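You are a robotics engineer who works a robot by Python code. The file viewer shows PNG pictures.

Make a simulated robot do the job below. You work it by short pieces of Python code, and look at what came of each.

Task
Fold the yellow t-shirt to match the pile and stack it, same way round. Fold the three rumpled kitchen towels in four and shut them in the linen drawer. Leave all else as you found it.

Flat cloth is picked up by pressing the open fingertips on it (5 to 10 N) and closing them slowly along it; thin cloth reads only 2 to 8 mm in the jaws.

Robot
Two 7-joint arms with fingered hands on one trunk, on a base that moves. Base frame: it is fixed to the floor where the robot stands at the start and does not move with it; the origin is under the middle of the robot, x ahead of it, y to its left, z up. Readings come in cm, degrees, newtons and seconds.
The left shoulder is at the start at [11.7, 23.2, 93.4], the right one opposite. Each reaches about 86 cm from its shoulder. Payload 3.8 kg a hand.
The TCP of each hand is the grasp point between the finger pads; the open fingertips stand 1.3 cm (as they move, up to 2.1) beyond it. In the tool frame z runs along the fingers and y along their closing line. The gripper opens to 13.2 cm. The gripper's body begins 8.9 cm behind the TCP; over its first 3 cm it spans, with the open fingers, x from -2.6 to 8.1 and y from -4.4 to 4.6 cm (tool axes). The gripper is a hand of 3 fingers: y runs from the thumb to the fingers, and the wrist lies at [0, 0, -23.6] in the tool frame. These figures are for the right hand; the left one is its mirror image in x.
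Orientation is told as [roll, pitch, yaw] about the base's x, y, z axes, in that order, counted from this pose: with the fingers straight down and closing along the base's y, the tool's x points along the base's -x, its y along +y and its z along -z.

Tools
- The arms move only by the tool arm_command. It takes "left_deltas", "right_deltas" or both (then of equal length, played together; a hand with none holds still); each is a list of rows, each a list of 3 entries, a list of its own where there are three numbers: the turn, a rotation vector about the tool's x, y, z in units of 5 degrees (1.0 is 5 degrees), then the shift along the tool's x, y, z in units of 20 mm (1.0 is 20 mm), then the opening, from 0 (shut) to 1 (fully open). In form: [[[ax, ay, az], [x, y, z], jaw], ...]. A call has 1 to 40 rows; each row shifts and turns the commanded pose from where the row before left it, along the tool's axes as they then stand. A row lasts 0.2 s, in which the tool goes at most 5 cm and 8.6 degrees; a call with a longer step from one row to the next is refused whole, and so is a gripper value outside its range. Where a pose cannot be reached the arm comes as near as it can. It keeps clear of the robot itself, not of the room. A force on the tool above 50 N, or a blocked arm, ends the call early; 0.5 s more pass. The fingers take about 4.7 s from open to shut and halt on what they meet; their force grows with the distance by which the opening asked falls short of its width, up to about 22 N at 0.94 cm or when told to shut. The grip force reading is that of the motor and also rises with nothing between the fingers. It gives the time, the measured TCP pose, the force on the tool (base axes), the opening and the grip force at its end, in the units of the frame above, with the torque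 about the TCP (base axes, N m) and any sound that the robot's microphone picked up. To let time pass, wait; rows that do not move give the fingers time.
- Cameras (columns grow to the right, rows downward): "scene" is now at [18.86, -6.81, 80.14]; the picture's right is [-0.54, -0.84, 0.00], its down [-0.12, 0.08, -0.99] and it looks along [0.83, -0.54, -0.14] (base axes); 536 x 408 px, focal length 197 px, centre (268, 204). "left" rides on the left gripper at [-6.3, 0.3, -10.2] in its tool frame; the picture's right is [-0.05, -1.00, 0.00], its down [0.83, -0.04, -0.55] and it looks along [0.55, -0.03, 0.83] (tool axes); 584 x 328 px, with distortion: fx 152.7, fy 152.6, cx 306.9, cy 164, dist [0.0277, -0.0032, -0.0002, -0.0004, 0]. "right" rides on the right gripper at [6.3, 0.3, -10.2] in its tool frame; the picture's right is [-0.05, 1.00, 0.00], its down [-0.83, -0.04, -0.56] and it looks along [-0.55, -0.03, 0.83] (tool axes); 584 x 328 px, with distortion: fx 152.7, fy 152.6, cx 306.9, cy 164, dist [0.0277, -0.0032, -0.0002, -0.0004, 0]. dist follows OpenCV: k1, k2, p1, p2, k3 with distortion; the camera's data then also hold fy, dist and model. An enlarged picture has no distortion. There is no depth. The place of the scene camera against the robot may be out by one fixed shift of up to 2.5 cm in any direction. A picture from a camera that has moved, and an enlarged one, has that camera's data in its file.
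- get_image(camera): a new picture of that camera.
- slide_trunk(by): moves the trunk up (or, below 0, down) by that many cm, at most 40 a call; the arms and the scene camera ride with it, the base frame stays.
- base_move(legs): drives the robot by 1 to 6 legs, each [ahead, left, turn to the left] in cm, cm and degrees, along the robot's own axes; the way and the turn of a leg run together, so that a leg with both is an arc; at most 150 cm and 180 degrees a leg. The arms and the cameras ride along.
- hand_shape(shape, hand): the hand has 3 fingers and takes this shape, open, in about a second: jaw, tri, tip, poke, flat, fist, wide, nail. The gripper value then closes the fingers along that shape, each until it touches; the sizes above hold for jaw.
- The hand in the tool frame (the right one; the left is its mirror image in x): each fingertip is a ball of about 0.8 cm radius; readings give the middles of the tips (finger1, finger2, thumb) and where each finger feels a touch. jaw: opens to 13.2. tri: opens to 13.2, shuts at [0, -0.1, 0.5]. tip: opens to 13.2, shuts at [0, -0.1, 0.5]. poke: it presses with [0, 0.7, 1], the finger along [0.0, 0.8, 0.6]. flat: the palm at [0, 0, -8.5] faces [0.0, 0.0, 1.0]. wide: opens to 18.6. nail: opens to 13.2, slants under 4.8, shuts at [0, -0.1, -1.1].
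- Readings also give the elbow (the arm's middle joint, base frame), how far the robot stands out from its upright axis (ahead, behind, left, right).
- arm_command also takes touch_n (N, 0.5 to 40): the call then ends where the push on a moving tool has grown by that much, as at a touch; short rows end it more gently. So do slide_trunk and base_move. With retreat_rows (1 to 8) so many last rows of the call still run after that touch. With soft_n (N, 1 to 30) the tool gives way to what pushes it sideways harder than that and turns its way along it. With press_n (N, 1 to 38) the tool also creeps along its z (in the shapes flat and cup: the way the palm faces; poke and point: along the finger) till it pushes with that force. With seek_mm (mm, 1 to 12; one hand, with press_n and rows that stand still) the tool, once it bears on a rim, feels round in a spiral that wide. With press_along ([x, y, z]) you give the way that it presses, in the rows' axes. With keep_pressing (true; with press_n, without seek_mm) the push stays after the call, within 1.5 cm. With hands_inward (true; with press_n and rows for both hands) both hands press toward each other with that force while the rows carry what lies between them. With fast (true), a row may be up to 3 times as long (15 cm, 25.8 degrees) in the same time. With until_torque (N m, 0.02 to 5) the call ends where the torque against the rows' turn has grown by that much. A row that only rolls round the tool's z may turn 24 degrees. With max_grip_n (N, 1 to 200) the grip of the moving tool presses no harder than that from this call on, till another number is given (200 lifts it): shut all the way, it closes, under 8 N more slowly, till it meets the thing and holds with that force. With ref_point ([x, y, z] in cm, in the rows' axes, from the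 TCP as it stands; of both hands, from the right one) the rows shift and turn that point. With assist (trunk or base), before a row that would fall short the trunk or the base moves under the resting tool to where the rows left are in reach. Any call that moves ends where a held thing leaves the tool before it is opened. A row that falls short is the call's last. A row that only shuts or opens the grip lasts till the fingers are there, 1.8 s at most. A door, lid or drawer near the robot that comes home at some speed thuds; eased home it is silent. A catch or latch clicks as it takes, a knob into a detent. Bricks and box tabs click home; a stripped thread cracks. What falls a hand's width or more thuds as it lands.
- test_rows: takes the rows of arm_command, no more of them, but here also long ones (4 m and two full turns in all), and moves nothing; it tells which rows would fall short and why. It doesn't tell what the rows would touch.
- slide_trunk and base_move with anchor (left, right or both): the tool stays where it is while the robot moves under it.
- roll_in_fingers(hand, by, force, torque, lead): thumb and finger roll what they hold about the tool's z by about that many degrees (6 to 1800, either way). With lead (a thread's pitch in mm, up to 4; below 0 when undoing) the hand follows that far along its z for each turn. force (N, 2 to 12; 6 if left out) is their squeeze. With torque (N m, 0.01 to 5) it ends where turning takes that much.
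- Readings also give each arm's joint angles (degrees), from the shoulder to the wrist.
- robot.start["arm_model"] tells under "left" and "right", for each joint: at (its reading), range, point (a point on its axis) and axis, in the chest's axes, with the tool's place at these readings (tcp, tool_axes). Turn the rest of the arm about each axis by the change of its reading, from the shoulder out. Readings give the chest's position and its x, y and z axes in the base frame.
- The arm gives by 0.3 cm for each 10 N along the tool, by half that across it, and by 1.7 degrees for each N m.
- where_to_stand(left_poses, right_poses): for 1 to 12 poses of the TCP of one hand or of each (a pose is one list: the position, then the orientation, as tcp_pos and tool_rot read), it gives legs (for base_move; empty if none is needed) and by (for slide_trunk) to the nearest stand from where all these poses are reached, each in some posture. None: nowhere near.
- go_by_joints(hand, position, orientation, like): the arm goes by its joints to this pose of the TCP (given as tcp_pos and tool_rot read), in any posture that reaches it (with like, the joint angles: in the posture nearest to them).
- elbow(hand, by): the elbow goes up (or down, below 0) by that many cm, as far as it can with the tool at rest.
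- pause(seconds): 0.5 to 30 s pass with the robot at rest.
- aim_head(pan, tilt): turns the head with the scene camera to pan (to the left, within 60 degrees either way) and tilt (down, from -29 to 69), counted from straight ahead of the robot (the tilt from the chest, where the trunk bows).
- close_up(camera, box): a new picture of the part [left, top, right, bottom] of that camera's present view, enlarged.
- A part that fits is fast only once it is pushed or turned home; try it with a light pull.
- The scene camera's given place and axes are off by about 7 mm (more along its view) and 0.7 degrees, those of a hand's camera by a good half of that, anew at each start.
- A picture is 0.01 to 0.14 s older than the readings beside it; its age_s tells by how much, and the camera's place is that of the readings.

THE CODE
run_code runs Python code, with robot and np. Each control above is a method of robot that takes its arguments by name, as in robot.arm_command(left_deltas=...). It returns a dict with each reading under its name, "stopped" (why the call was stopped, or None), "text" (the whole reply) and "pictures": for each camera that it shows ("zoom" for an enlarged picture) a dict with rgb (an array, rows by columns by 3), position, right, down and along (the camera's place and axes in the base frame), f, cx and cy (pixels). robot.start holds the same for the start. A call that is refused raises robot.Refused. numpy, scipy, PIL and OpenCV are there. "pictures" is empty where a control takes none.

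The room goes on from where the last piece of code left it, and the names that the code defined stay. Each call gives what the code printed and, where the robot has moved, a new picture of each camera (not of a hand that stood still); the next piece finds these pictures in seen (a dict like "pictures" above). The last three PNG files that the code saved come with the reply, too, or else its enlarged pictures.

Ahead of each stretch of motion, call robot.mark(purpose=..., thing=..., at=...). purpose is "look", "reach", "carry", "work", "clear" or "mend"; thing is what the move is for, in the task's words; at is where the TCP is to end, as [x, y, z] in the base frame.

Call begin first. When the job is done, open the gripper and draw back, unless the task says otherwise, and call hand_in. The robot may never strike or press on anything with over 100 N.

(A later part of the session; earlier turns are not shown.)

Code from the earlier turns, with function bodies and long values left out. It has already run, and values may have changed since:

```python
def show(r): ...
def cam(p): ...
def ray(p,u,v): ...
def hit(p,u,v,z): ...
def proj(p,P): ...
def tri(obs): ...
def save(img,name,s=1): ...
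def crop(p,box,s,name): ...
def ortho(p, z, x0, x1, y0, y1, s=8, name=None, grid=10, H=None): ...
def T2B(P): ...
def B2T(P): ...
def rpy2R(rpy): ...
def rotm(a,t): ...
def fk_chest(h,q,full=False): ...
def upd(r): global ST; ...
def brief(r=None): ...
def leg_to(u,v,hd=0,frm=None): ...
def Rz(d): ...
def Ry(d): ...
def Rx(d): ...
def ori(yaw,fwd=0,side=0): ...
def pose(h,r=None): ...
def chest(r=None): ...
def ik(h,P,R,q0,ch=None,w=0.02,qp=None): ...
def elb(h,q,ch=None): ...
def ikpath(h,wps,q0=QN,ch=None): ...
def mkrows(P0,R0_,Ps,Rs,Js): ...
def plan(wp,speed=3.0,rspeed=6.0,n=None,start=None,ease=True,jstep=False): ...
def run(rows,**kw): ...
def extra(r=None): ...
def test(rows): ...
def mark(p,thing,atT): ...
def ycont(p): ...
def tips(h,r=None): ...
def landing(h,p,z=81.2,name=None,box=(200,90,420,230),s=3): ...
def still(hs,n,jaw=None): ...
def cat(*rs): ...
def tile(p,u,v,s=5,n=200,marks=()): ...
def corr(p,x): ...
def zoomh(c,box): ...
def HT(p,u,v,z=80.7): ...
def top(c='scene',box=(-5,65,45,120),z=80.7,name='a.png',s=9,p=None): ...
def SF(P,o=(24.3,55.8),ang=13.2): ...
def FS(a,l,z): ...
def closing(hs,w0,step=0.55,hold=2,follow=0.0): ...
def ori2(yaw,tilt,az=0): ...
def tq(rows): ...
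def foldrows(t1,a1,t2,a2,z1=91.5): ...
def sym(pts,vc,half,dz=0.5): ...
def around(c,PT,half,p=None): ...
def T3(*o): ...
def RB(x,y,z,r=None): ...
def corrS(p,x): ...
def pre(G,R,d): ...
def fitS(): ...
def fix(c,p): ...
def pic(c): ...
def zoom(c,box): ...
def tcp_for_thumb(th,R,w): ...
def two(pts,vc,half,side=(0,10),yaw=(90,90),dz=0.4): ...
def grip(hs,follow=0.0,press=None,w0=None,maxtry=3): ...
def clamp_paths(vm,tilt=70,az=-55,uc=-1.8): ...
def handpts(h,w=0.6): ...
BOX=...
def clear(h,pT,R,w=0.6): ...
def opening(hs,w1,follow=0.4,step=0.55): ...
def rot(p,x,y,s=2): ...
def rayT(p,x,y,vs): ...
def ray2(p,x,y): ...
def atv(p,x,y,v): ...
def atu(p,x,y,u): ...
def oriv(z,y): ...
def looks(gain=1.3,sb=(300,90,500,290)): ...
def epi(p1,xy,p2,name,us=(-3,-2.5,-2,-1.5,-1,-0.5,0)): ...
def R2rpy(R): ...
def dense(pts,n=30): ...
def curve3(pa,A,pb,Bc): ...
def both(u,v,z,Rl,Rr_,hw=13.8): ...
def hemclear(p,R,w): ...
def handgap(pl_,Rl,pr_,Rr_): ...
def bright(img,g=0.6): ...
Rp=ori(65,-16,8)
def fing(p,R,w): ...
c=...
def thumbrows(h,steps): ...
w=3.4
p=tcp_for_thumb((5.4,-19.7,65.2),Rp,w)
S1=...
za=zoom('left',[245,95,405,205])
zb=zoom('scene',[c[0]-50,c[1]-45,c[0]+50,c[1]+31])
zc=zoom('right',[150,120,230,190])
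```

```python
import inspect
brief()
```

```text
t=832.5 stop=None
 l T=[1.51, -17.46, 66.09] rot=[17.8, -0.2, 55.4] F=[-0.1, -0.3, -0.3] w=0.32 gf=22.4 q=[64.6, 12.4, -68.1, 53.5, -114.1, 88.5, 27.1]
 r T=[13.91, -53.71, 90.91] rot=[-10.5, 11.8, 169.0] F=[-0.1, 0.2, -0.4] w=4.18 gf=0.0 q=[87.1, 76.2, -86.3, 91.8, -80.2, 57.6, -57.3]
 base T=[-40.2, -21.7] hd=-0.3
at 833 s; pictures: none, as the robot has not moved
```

```python
zs=zoom('scene',[226,160,316,228]); save(bright(zs['rgb'],0.7),'a.png')
zr=zoom('right',[150,120,240,190]); save(bright(zr['rgb'],0.7),'b.png')
pl=pic('left'); save(bright(pl['rgb'],0.7),'c.png',2)
print(zs['rgb'].shape, BOX)
print([B2T(t).round(1) for t in tips('left')])
```

```text
(408, 536, 3) {'front': ((-12.4, -9.4), (-33.7, -2.4), (60, 77.5)), 'lwall': ((-10, 30), (-5.5, -4.2), (60, 75)), 'rwall': ((-10, 30), (-31.2, -29.6), (60, 75)), 'floor': ((-10, 30), (-31, -4), (55, 62.8)), 'cab': ((21.3, 70), (-33.5, -0.4), (77.5, 80.5)), 'table': ((0, 69), (0.5, 170), (77.3, 80.3))}
[array([  1.8, -16.2,  66. ]), array([  0.8, -18.4,  65.9]), array([  1.7, -17.5,  66.1])]
at 833 s; pictures: a.png, b.png, c.png
```

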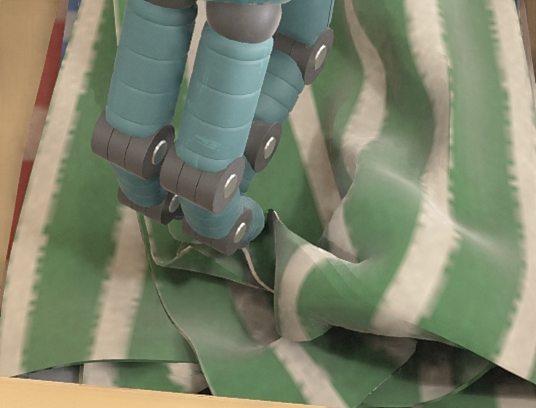

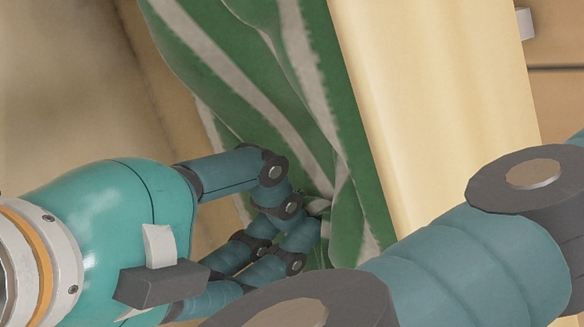

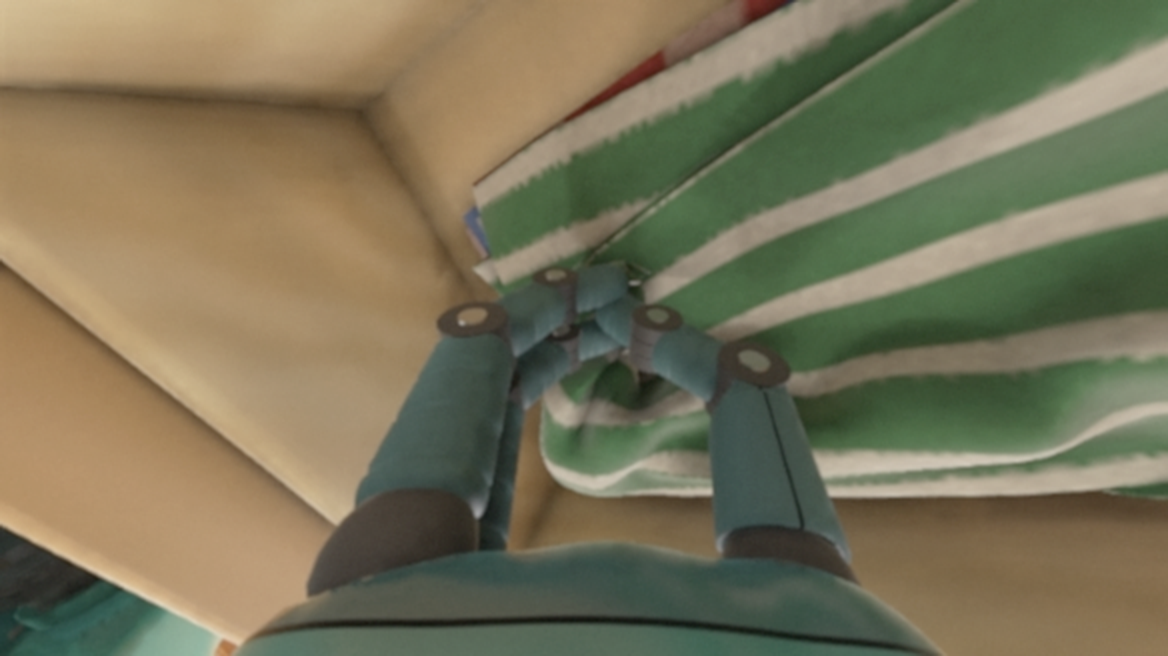

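```python
mark('mend','green towel corner',(0.5,-16.5,68.3))
rows=plan({'left':[((0.5,-16.5,68.3),ori(63,-16,8),None)]},speed=1.0)
print(tq(rows)); print(clear('left',(0.5,-16.5,68.3),ori(63,-16,8)))
run(rows); brief()
zs=zoom('scene',[226,160,316,228]); save(bright(zs['rgb'],0.7),'a.png')
zr=zoom('right',[150,120,240,190]); save(bright(zr['rgb'],0.7),'b.png')
pl=pic('left'); save(bright(pl['rgb'],0.7),'c.png',2)
```

```text
every row is in reach
{}
t=833.9 stop=None
 l T=[0.49, -16.61, 68.29] rot=[18.0, -0.1, 54.1] F=[-0.2, -0.4, -0.7] w=0.00 gf=22.3 q=[64.2, 17.0, -67.8, 63.3, -113.2, 91.8, 30.4]
 r T=[13.91, -53.72, 90.9] rot=[-10.5, 11.8, 169.0] F=[-0.1, 0.3, -0.4] w=4.18 gf=0.0 q=[87.1, 76.2, -86.3, 91.8, -80.2, 57.6, -57.3]
 base T=[-40.2, -21.7] hd=-0.3
at 834 s; pictures: scene, left, a.png, b.png, c.png
```

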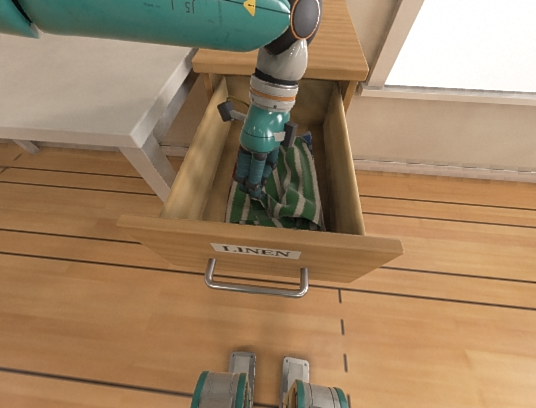

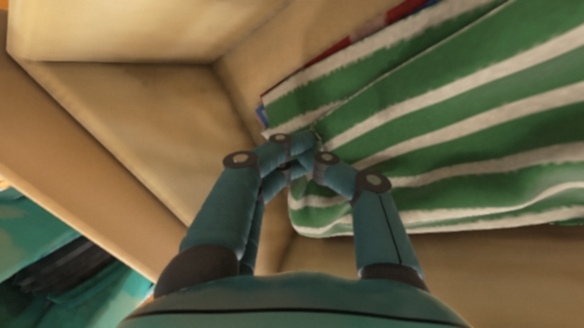

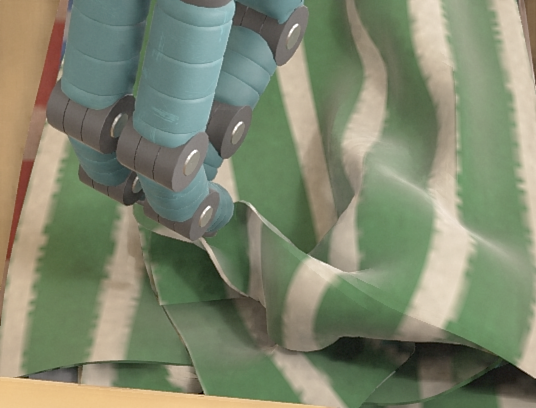

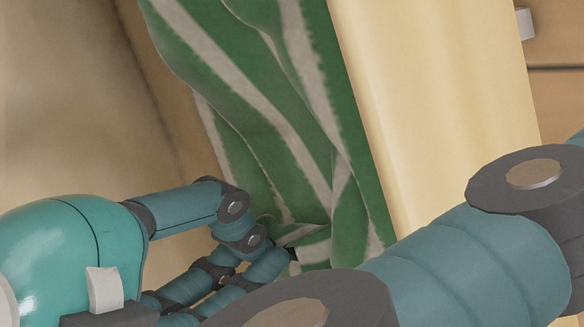

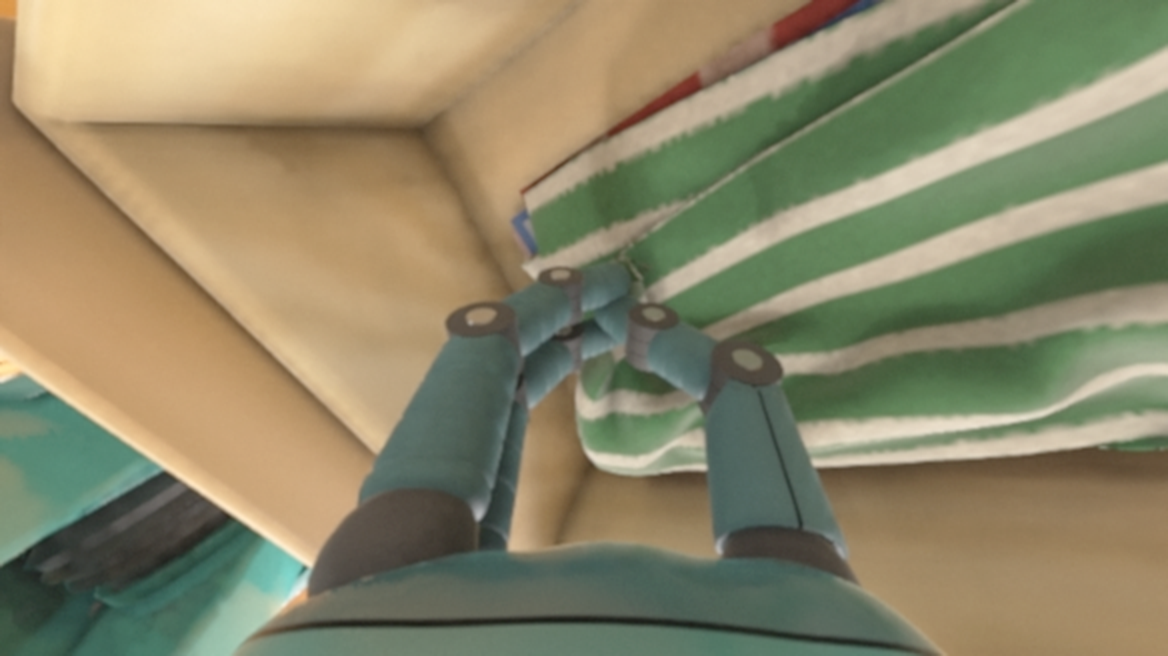

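```python
zs=zoom('scene',[236,178,290,219]); save(bright(zs['rgb'],0.7),'a.png',1.6)
zr=zoom('right',[178,158,214,184]); save(bright(zr['rgb'],0.7),'b.png',1.5)
zl=zoom('left',[270,110,370,210]); save(bright(zl['rgb'],0.7),'c.png',1.5)
```

```text
at 834 s; pictures: a.png, b.png, c.png
```

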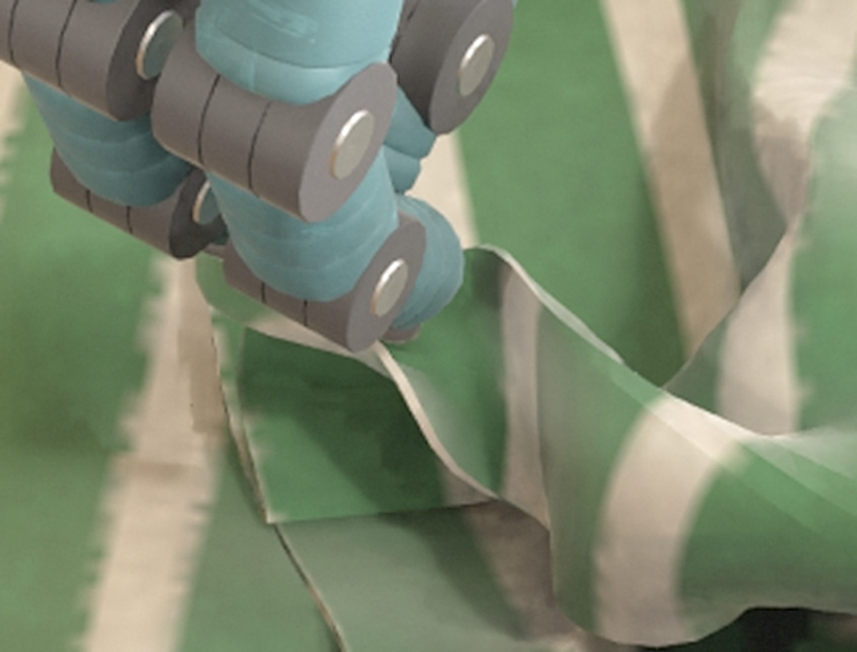

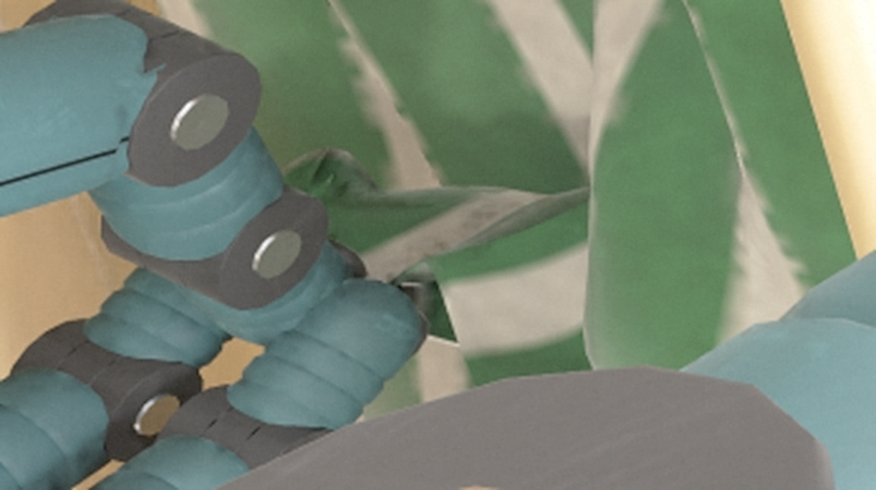

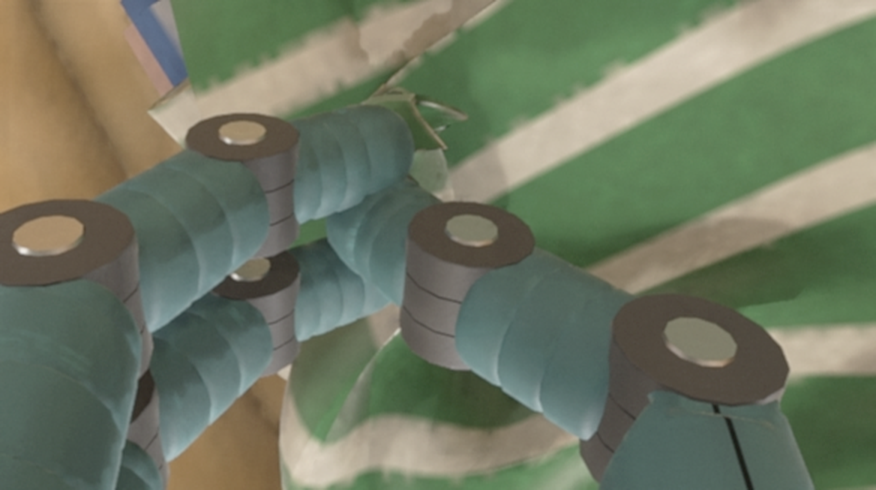

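```python
mark('mend','green towel corner',(-3.5,-13,67.2))
wp=[((-1.8,-14.8,68.6),ori(57,-15,10),None),((-3.5,-13,67.2),ori(52,-14,12),None)]
for w in wp: print(clear('left',w[0],w[1]))
rows=plan({'left':wp},speed=1.0)
print(tq(rows))
run(rows); brief()
zs=zoom('scene',[216,170,316,238]); save(bright(zs['rgb'],0.7),'a.png',1.5)
zr=zoom('right',[160,140,230,200]); save(bright(zr['rgb'],0.7),'b.png',1.5)
pl=pic('left'); save(bright(pl['rgb'],0.7),'c.png',2)
```

```text
{}
{'front': 2.1, 'lwall': 2.6, 'floor': 2.8}
every row is in reach
t=836.0 stop=None
 l T=[-3.45, -12.96, 67.23] rot=[18.2, -0.9, 42.4] F=[-0.1, -0.4, -0.3] w=0.00 gf=21.6 q=[59.6, 23.7, -71.3, 77.9, -117.3, 93.1, 27.3]
 r T=[13.91, -53.72, 90.9] rot=[-10.5, 11.7, 169.0] F=[-0.1, 0.3, -0.6] w=4.18 gf=0.0 q=[87.0, 76.1, -86.4, 91.8, -80.2, 57.6, -57.3]
 base T=[-40.2, -21.7] hd=-0.3
at 836 s; pictures: scene, left, a.png, b.png, c.png
```

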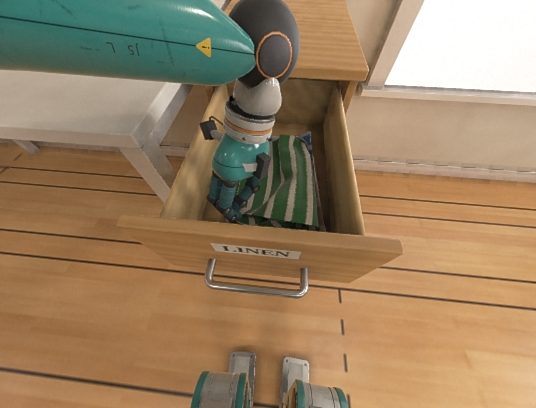

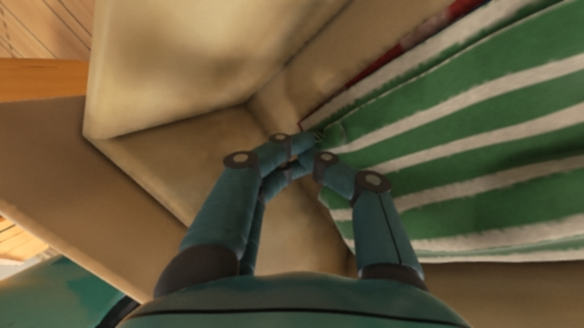

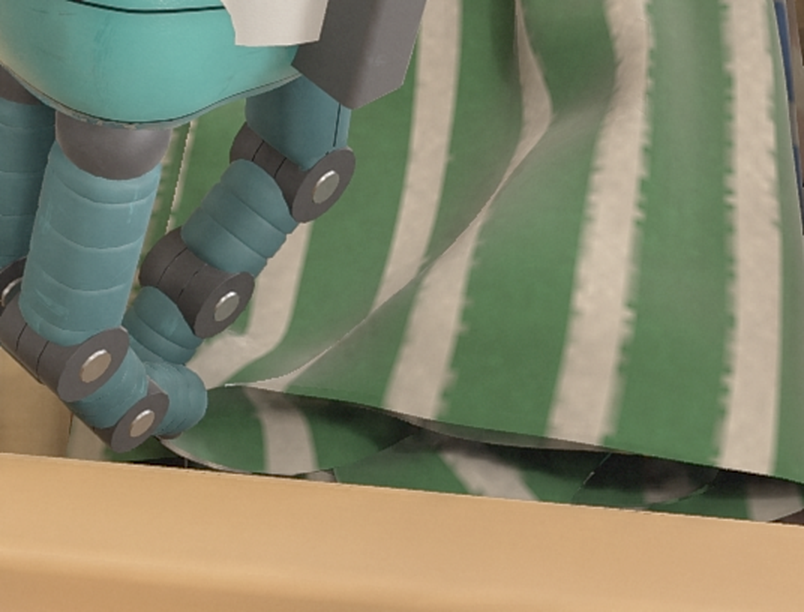

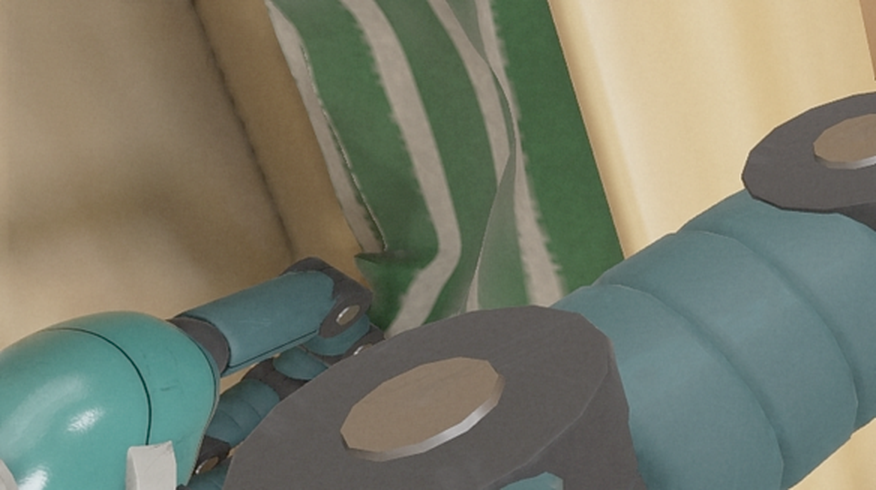

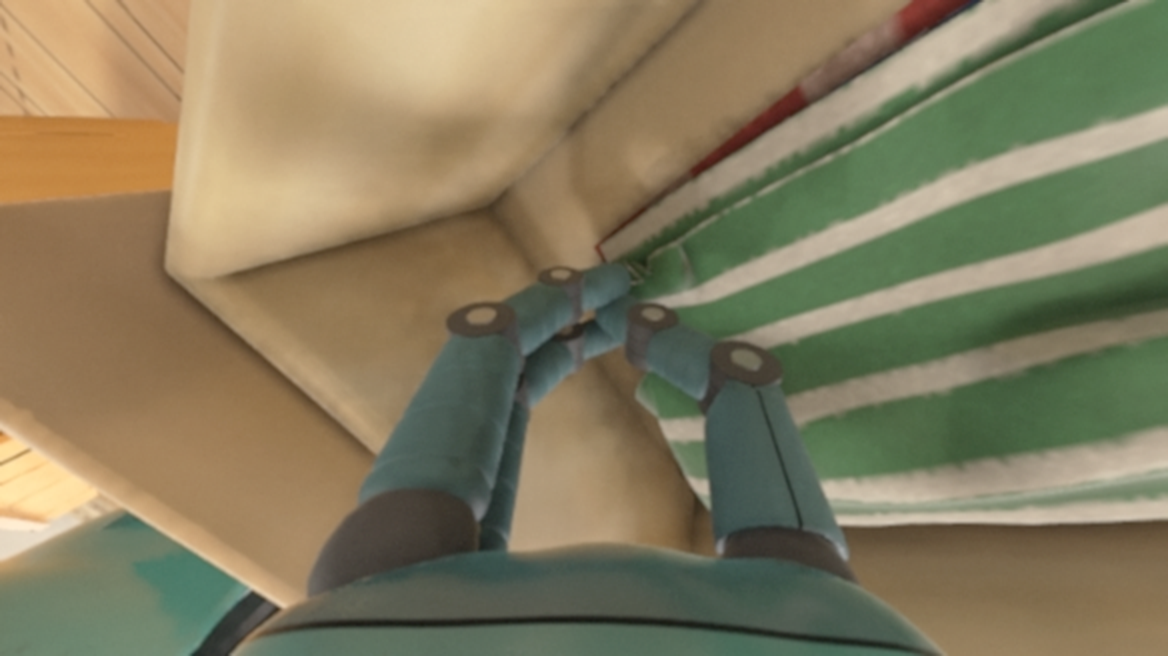

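```python
zs=zoom('scene',[215,195,275,240]); save(bright(zs['rgb'],0.55),'a.png',1.6)
zs2=zoom('scene',[265,195,325,240]); save(bright(zs2['rgb'],0.55),'b.png',1.6)
zl=zoom('left',[270,90,390,240]); save(bright(zl['rgb'],0.6),'c.png',2)
print(zl['rgb'].shape)
```

```text
(327, 584, 3)
at 836 s; pictures: a.png, b.png, c.png
```

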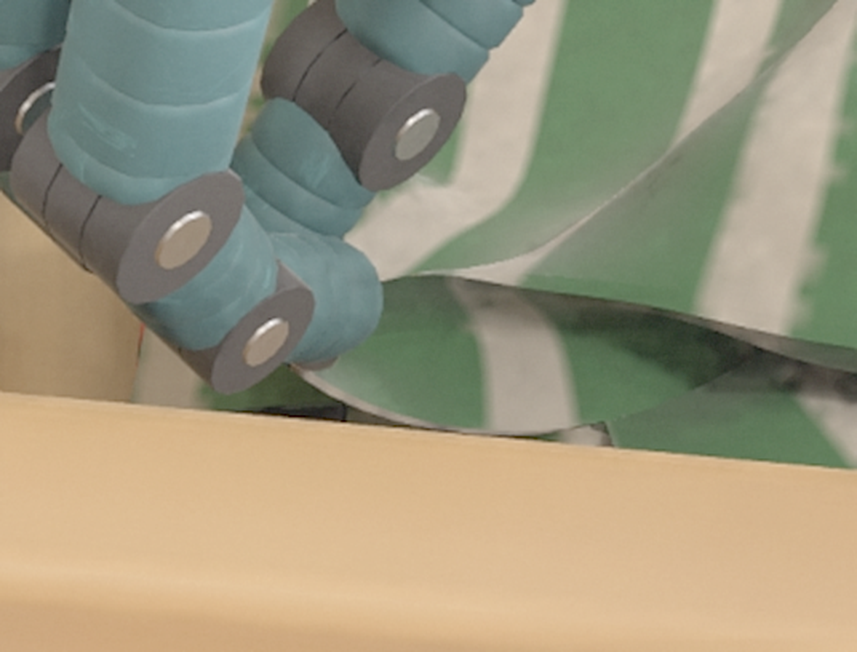

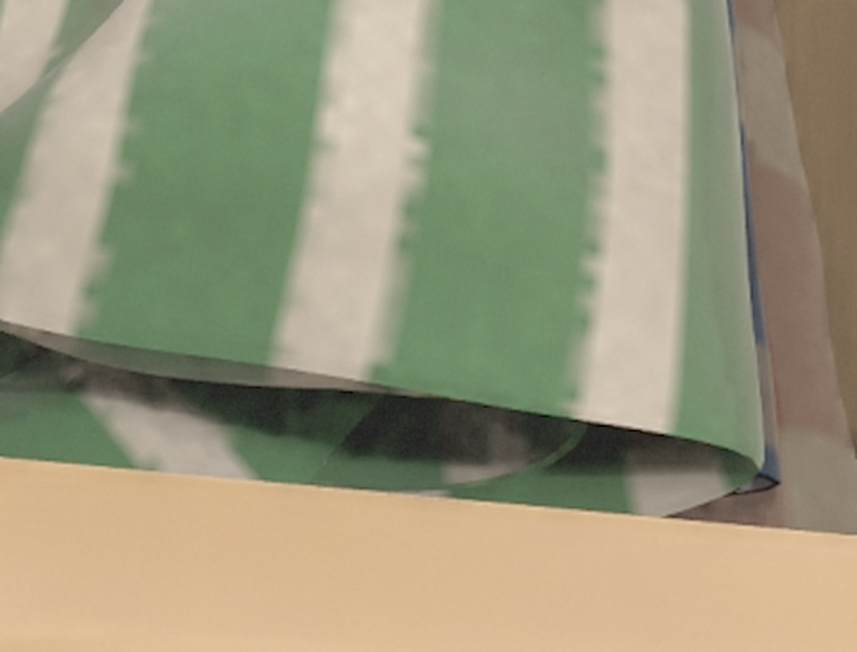

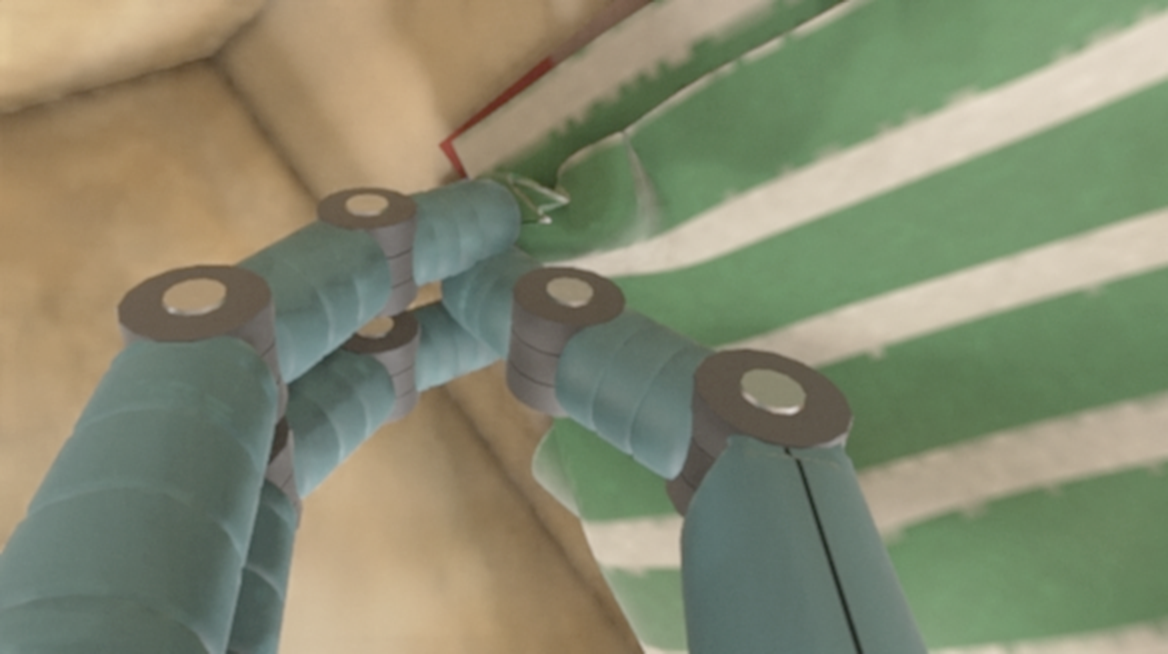

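```python
for p_,R_ in [((-4.4,-12.0,66.4),ori(50,-18,13)),((-4.4,-12.0,66.4),ori(45,-18,15)),((-4.4,-12.0,66.4),ori(50,-20,16))]:
    print(clear('left',p_,R_), clear('left',B2T(T2B(p_)+R_@np.array([0,-0.6,0])),R_,2.2))
    print(tq(plan({'left':[(p_,R_,None)]},speed=1.0)))
ps=pic('scene')
for px in [(257.7,224.3),(265+380/857*60,195+400/652*45),(265+320/857*60,195+470/652*45),(215+345/857*60,195+410/652*45),(215+135/857*60,195+400/652*45),(215+520/857*60,195+432/652*45)]:
    print(np.round(px,1),[HT(ps,px[0],px[1],z).round(1) for z in (64.3,65.5)])
```

```text
{'front': 1.6, 'lwall': 1.3, 'floor': 2.0} {'front': 1.8, 'lwall': 1.5, 'floor': 1.4}
every row is in reach
{'front': 1.7, 'lwall': 1.8, 'floor': 1.9} {'front': 1.9, 'lwall': 2.1, 'floor': 1.4}
every row is in reach
{'front': 1.7, 'lwall': 1.8, 'floor': 1.9} {'front': 1.8, 'lwall': 2.0, 'floor': 1.3}
every row is in reach
[257.7 224.3] [array([ -4.4, -16.8,  64.3]), array([ -5. , -17. ,  65.5])]
[291.6 222.6] [array([ -3.4, -23.1,  64.3]), array([ -4. , -23. ,  65.5])]
[287.4 227.4] [array([ -4.5, -22.4,  64.3]), array([ -5. , -22.3,  65.5])]
[239.2 223.3] [array([ -4.6, -13.4,  64.3]), array([ -5.2, -13.6,  65.5])]
[224.5 222.6] [array([ -4.8, -10.6,  64.3]), array([ -5.3, -11. ,  65.5])]
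[251.4 224.8] [array([ -4.7, -15.7,  64.3]), array([ -5.2, -15.9,  65.5])]
at 836 s; pictures: scene
```

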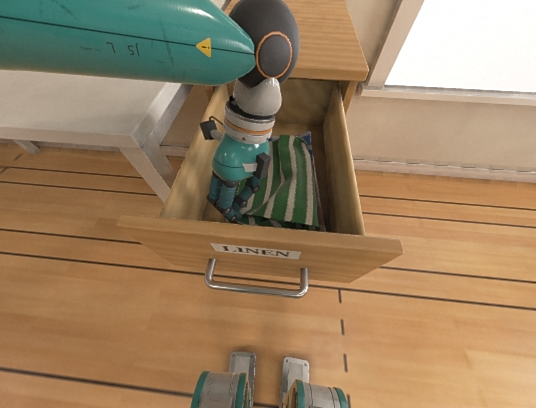

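```python
R1=ori(47,-18,15)
mark('mend','green towel corner',(-4.3,-12.0,66.3))
run(plan({'left':[((-4.3,-12.0,66.3),R1,None)]},speed=0.8)); brief()
zl=zoom('left',[270,90,390,240]); save(bright(zl['rgb'],0.6),'c.png',1.5)
mark('clear','green towel corner',(-3.6,-12.9,69.5))
run(opening(['left'],2.0,follow=0.3))
run(plan({'left':[((-3.7,-12.7,69.5),R1,2.0)]},speed=1.2)); brief()
zs=zoom('scene',[216,170,316,238]); save(bright(zs['rgb'],0.6),'a.png',1.5)
zl=zoom('left',[250,70,410,260]); save(bright(zl['rgb'],0.6),'b.png',2)
```

```text
STOPPED stopped in row 3 (left hand): the held thing left the tool; the commanded pose is now the measured one
t=836.7 stop=stopped in row 3 (left hand): the held thing left the tool; the commanded pose is now the measured one
 l T=[-4.04, -12.35, 66.64] rot=[21.0, 0.6, 40.0] F=[-0.3, -0.5, -0.5] w=0.00 gf=21.7 q=[59.7, 22.9, -72.1, 75.1, -115.6, 93.9, 23.2]
 r T=[13.91, -53.71, 90.9] rot=[-10.5, 11.7, 169.0] F=[-0.1, 0.4, -0.3] w=4.18 gf=0.1 q=[87.0, 76.1, -86.4, 91.8, -80.2, 57.6, -57.3]
 base T=[-40.2, -21.7] hd=-0.3
t=839.2 stop=None
 l T=[-3.69, -12.73, 69.47] rot=[23.5, 1.2, 38.2] F=[-0.4, -0.2, -0.5] w=1.91 gf=0.0 q=[62.6, 22.6, -71.4, 75.5, -112.4, 98.4, 22.2]
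 r T=[13.91, -53.72, 90.9] rot=[-10.5, 11.7, 169.0] F=[0.0, 0.4, -0.3] w=4.18 gf=0.0 q=[87.0, 76.1, -86.4, 91.8, -80.2, 57.6, -57.3]
 base T=[-40.2, -21.7] hd=-0.3
at 839 s; pictures: scene, left, c.png, a.png, b.png
```

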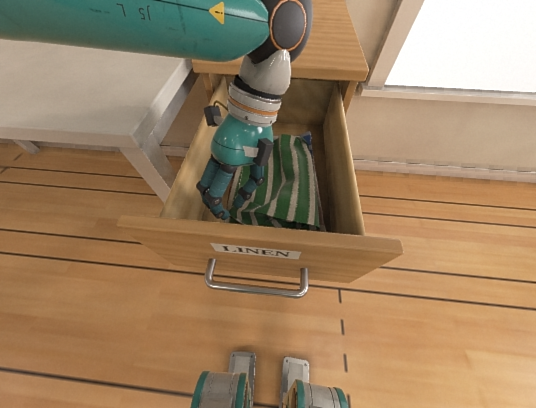

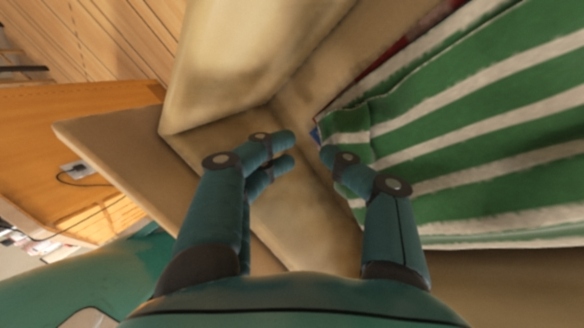

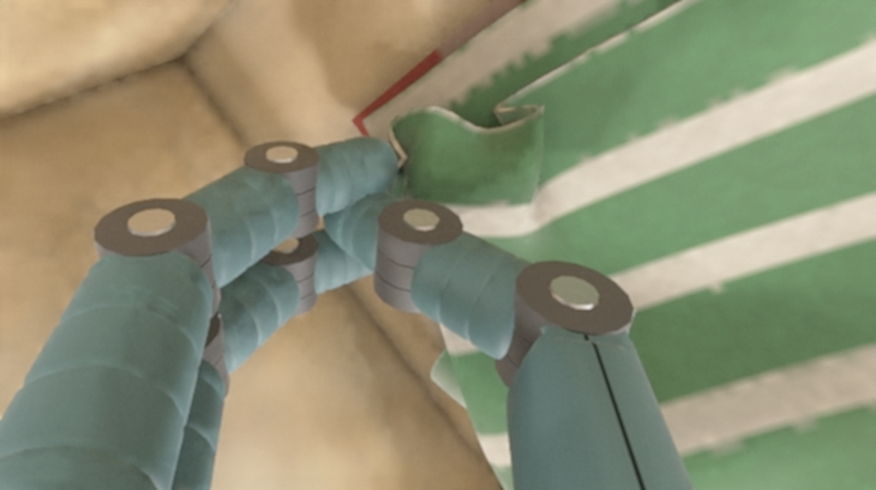

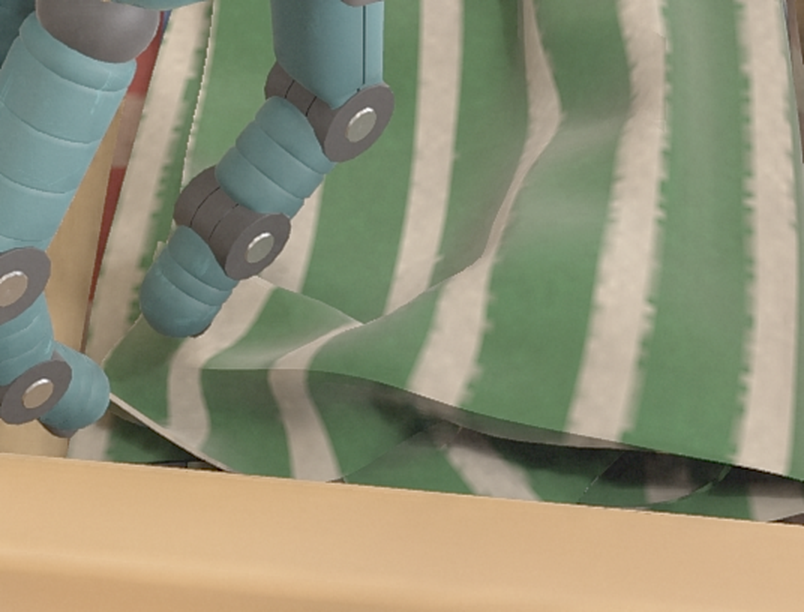

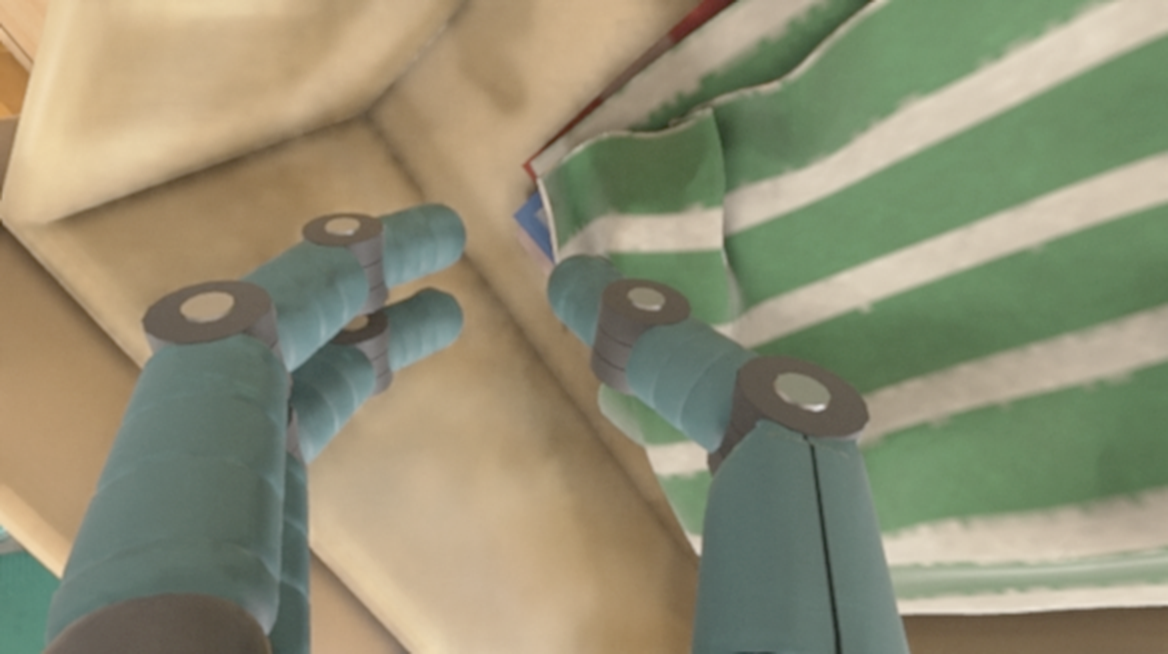

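```python
pl=pic('left'); ps=pic('scene'); pr=pic('right')
zl=zoom('left',[290,100,410,260]); save(bright(zl['rgb'],0.6),'b.png',2)
for P in [(-6.6,-19.8,64.3),(-5,-17,64.5),(-4.5,-22.4,64.3),(-4,-12,65)]:
    print(P,proj(pl,T2B(P)).round(0),proj(pr,T2B(P)).round(0))
zr=zoom('right',[140,110,240,200]); save(bright(zr['rgb'],0.6),'c.png',1.5)
print(B2T(pl['position']).round(1),B2T(ps['position']).round(1),B2T(pr['position']).round(1))
zs=zoom('scene',[206,120,336,240]); save(bright(zs['rgb'],0.6),'a.png',1.7)
```

```text
(-6.6, -19.8, 64.3) [[340. 187.]] [[221. 188.]]
(-5, -17, 64.5) [[339. 167.]] [[211. 183.]]
(-4.5, -22.4, 64.3) [[366. 199.]] [[226. 182.]]
(-4, -12, 65) [[320. 129.]] [[195. 180.]]
[  3.7 -10.4  79.5] [-20.4 -20.6  97.5] [ 17.3 -55.9 100.7]
at 839 s; pictures: b.png, c.png, a.png
```

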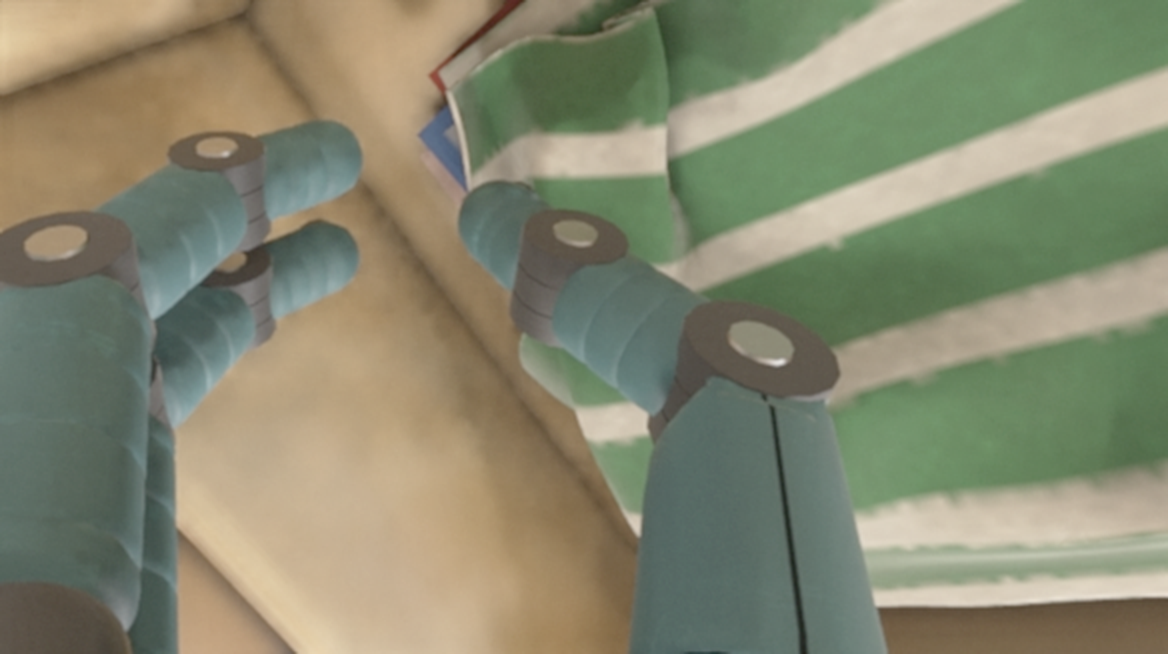

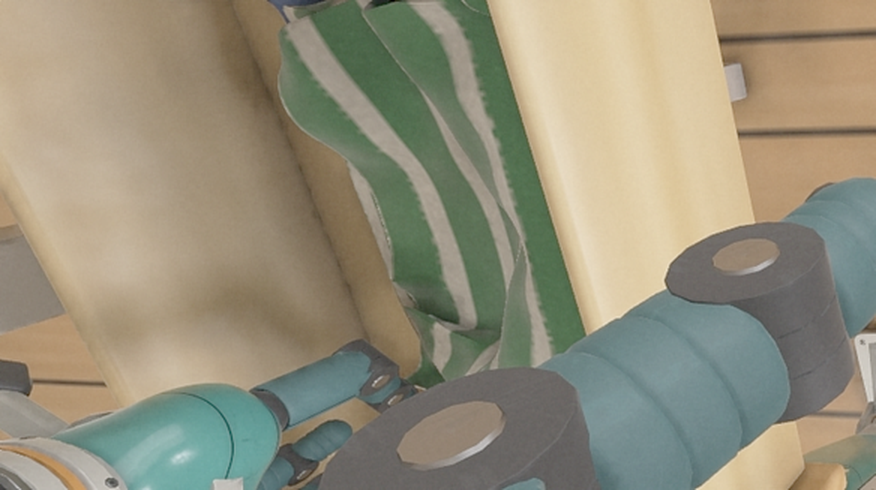

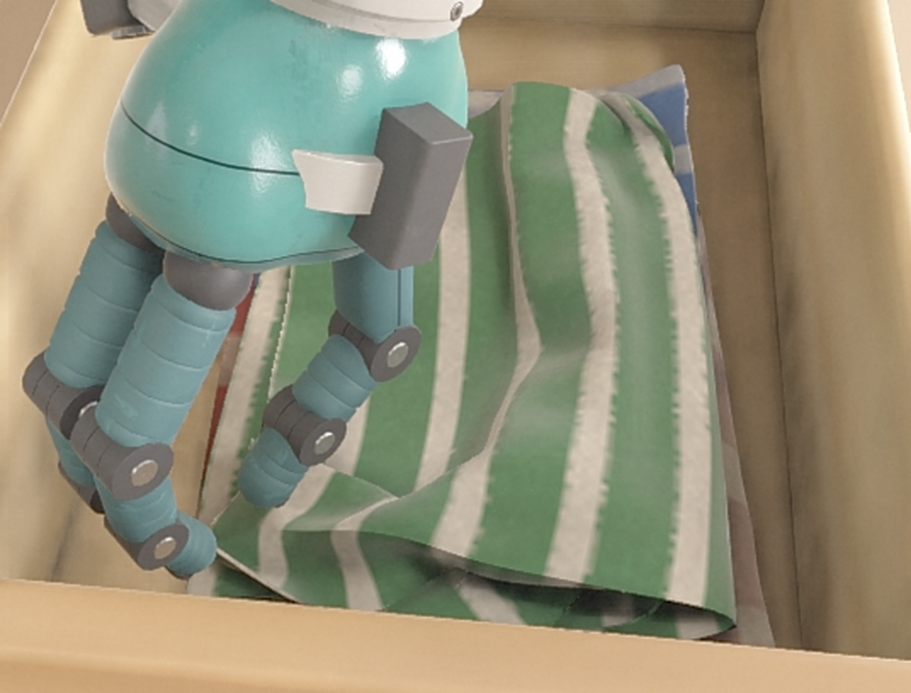

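```python
for nm,px in {'inner tip':(520,345),'inner tip2':(527,375),'inner e':(573,405),'outer edge':(590,445),'outer edge2':(635,530),'outer corner':(448,92),'outer near':(470,190),'red corner':(432,76),'blue corner':(420,133),'pleat':(665,120),'pleat0':(655,10),'pleat1':(688,255),'floor/front':(370,190),'floor/front2':(630,550)}.items():
    print(nm,[HT(zl,px[0]/2,px[1]/2,z).round(1).tolist() for z in (62.8,64.3,66,68)])
# near edge of outer layer in scene zoom
for px in [(218,550),(300,603),(440,555),(500,573),(580,588),(660,597),(733,620),(340,535),(390,497)]:
    print(px,[HT(zs,px[0]/1.7,px[1]/1.7,z).round(1).tolist() for z in (64.3,66,68)])
```

```text
inner tip [[-8.2, -19.9, 62.8], [-7.1, -19.1, 64.3], [-5.9, -18.1, 66.0], [-4.5, -17.0, 68.0]]
inner tip2 [[-8.7, -21.2, 62.8], [-7.6, -20.2, 64.3], [-6.4, -19.1, 66.0], [-4.9, -17.8, 68.0]]
inner e [[-7.8, -22.9, 62.8], [-6.8, -21.8, 64.3], [-5.6, -20.5, 66.0], [-4.3, -19.0, 68.0]]
outer edge [[-8.3, -24.8, 62.8], [-7.2, -23.5, 64.3], [-6.0, -22.1, 66.0], [-4.6, -20.3, 68.0]]
outer edge2 [[-8.9, -29.3, 62.8], [-7.7, -27.6, 64.3], [-6.5, -25.7, 66.0], [-5.0, -23.4, 68.0]]
outer corner [[-5.1, -11.3, 62.8], [-4.3, -11.2, 64.3], [-3.4, -11.1, 66.0], [-2.4, -11.0, 68.0]]
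outer near [[-6.3, -14.2, 62.8], [-5.4, -13.8, 64.3], [-4.4, -13.5, 66.0], [-3.2, -13.0, 68.0]]
red corner [[-5.2, -10.7, 62.8], [-4.4, -10.7, 64.3], [-3.5, -10.6, 66.0], [-2.5, -10.6, 68.0]]
blue corner [[-6.7, -11.9, 62.8], [-5.7, -11.7, 64.3], [-4.7, -11.6, 66.0], [-3.4, -11.4, 68.0]]
pleat [[-0.4, -15.0, 62.8], [-0.0, -14.6, 64.3], [0.4, -14.1, 66.0], [0.9, -13.6, 68.0]]
pleat0 [[0.6, -12.5, 62.8], [0.9, -12.3, 64.3], [1.2, -12.1, 66.0], [1.6, -11.8, 68.0]]
pleat1 [[-1.7, -18.8, 62.8], [-1.2, -18.1, 64.3], [-0.7, -17.2, 66.0], [-0.0, -16.2, 68.0]]
floor/front [[-9.5, -12.6, 62.8], [-8.4, -12.4, 64.3], [-7.0, -12.1, 66.0], [-5.4, -11.9, 68.0]]
floor/front2 [[-9.7, -30.4, 62.8], [-8.5, -28.6, 64.3], [-7.1, -26.6, 66.0], [-5.5, -24.2, 68.0]]
(218, 550) [[-3.1, -11.3, 64.3], [-4.0, -11.8, 66.0], [-5.0, -12.3, 68.0]]
(300, 603) [[-4.7, -14.3, 64.3], [-5.5, -14.6, 66.0], [-6.5, -15.0, 68.0]]
(440, 555) [[-2.5, -18.6, 64.3], [-3.4, -18.7, 66.0], [-4.5, -18.8, 68.0]]
(500, 573) [[-2.9, -20.6, 64.3], [-3.8, -20.6, 66.0], [-4.9, -20.6, 68.0]]
(580, 588) [[-3.2, -23.3, 64.3], [-4.1, -23.1, 66.0], [-5.1, -23.0, 68.0]]
(660, 597) [[-3.2, -25.9, 64.3], [-4.1, -25.6, 66.0], [-5.1, -25.3, 68.0]]
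(733, 620) [[-3.8, -28.2, 64.3], [-4.6, -27.8, 66.0], [-5.6, -27.3, 68.0]]
(340, 535) [[-2.1, -15.2, 64.3], [-3.0, -15.5, 66.0], [-4.1, -15.8, 68.0]]
(390, 497) [[-0.4, -16.7, 64.3], [-1.4, -16.9, 66.0], [-2.7, -17.1, 68.0]]
at 839 s; pictures: none, as the robot has not moved
```

```python
zl839=zl; pl839=pl
for fwd in (-8,-12,-16):
  for yaw in (-8,0):
    R_=ori(yaw,fwd,12)
    s=''
    for th,w in [((-6.4,-20,63.7),9.5),((-6.6,-16.5,63.7),6),((-6.8,-13,63.7),2.5)]:
        p_=tcp_for_thumb(th,R_,w)
        s+='\n   %s %s'%(clear('left',p_,R_,w),[x.tolist() for x in fing(p_,R_,w)])
    print(fwd,yaw,tq(plan({'left':[(tcp_for_thumb((-6.4,-20,70),R_,9.5),R_,9.5),(tcp_for_thumb((-6.4,-20,63.7),R_,9.5),R_,9.5),(tcp_for_thumb((-6.8,-13,63.7),R_,2.5),R_,2.5)]})),s)
```

```text
-8 -8 every row is in reach 
   {'front': 2.0, 'lwall': 1.4, 'floor': 0.1} [[-3.5, -9.3, 65.6], [-5.9, -9.0, 66.0]]
   {'front': 1.8, 'lwall': 1.3, 'floor': 0.1} [[-4.3, -9.2, 64.9], [-6.6, -8.9, 65.3]]
   {'front': 1.2, 'lwall': 1.2, 'floor': 0.1} [[-5.0, -9.1, 64.3], [-7.3, -8.8, 64.7]]
-8 0 every row is in reach 
   {'front': 1.1, 'lwall': 1.4, 'floor': 0.1} [[-5.1, -9.0, 65.8], [-7.4, -9.1, 66.2]]
   {'front': 0.9, 'lwall': 1.4, 'floor': 0.1} [[-5.3, -8.9, 65.1], [-7.7, -9.0, 65.4]]
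   {'front': 0.6, 'lwall': 1.3, 'floor': 0.1} [[-5.6, -8.9, 64.4], [-7.9, -8.9, 64.7]]
-12 -8 every row is in reach 
   {'front': 2.1, 'lwall': 1.4, 'floor': 0.1} [[-3.5, -9.2, 65.4], [-5.8, -9.0, 65.9]]
   {'front': 1.9, 'lwall': 1.3, 'floor': 0.1} [[-4.2, -9.1, 64.7], [-6.6, -8.9, 65.3]]
   {'front': 1.2, 'lwall': 1.2, 'floor': 0.1} [[-5.0, -9.1, 64.1], [-7.3, -8.8, 64.7]]
-12 0 every row is in reach 
   {'front': 1.2, 'lwall': 1.4, 'floor': 0.1} [[-5.0, -9.0, 65.7], [-7.3, -9.1, 66.2]]
   {'front': 0.9, 'lwall': 1.3, 'floor': 0.1} [[-5.3, -8.9, 65.0], [-7.6, -9.0, 65.5]]
   {'front': 0.6, 'lwall': 1.3, 'floor': 0.1} [[-5.5, -8.9, 64.3], [-7.9, -8.9, 64.8]]
-16 -8 every row is in reach 
   {'front': 2.2, 'lwall': 1.4, 'floor': 0.1} [[-3.5, -9.2, 65.2], [-5.7, -9.0, 65.9]]
   {'front': 2.0, 'lwall': 1.3, 'floor': 0.1} [[-4.2, -9.1, 64.6], [-6.5, -8.9, 65.3]]
   {'front': 1.3, 'lwall': 1.2, 'floor': 0.1} [[-5.0, -9.0, 64.0], [-7.3, -8.8, 64.7]]
-16 0 every row is in reach 
   {'front': 1.3, 'lwall': 1.4, 'floor': 0.1} [[-4.9, -9.0, 65.6], [-7.2, -9.1, 66.3]]
   {'front': 1.0, 'lwall': 1.3, 'floor': 0.1} [[-5.2, -8.9, 64.9], [-7.5, -9.0, 65.6]]
   {'front': 0.7, 'lwall': 1.3, 'floor': 0.1} [[-5.5, -8.9, 64.2], [-7.8, -8.9, 64.9]]
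at 839 s; pictures: scene
```

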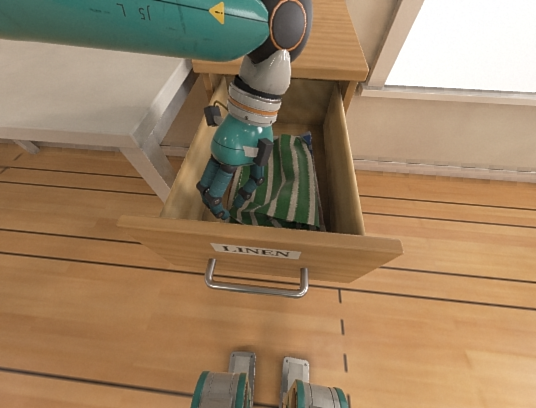

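```python
Rd=ori(-8,-10,14)
p1=tcp_for_thumb((-6.5,-19.8,69.8),Rd,9.0)
mid=(-4.5,-14.0,71.8); Rm=ori(20,-14,14)
print(p1,clear('left',mid,Rm,6),clear('left',p1,Rd,9.0))
mark('mend','green towel inner corner',p1)
rows=plan({'left':[(mid,Rm,9.0),(p1,Rd,9.0)]},speed=1.5,rspeed=5)
print(len(rows['left_deltas']),tq(rows))
run(rows); brief()
print([B2T(t).round(1) for t in tips('left')])
pl=pic('left')
c_=proj(pl,T2B((-6.5,-19,64.3)))[0]; print(c_)
zl=zoom('left',[c_[0]-70,c_[1]-50,c_[0]+70,c_[1]+50]); save(bright(zl['rgb'],0.6),'b.png',2)
zs=zoom('scene',[216,170,326,238]); save(bright(zs['rgb'],0.6),'a.png',1.5)
```

```text
(np.float64(-5.582349584492957), np.float64(-14.744369887751565), np.float64(71.34836103123484)) {'front': 1.5, 'lwall': 2.8} {'front': 2.0, 'lwall': 2.0}
13 every row is in reach
t=842.1 stop=None
 l T=[-5.55, -14.75, 71.34] rot=[12.4, 11.7, -16.0] F=[-0.2, -0.6, -0.4] w=8.78 gf=0.1 q=[66.6, 26.1, -78.7, 89.9, -112.7, 93.4, -19.3]
 r T=[13.91, -53.71, 90.91] rot=[-10.5, 11.8, 169.0] F=[0.0, 0.2, -0.5] w=4.18 gf=0.0 q=[87.0, 76.1, -86.4, 91.8, -80.2, 57.6, -57.3]
 base T=[-40.2, -21.7] hd=-0.3
[array([-3.6, -9.7, 71.8]), array([-5.9, -9.3, 72.2]), array([ -6.5, -19.9,  69.9])]
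[361.   121.31]
at 842 s; pictures: scene, left, b.png, a.png
```

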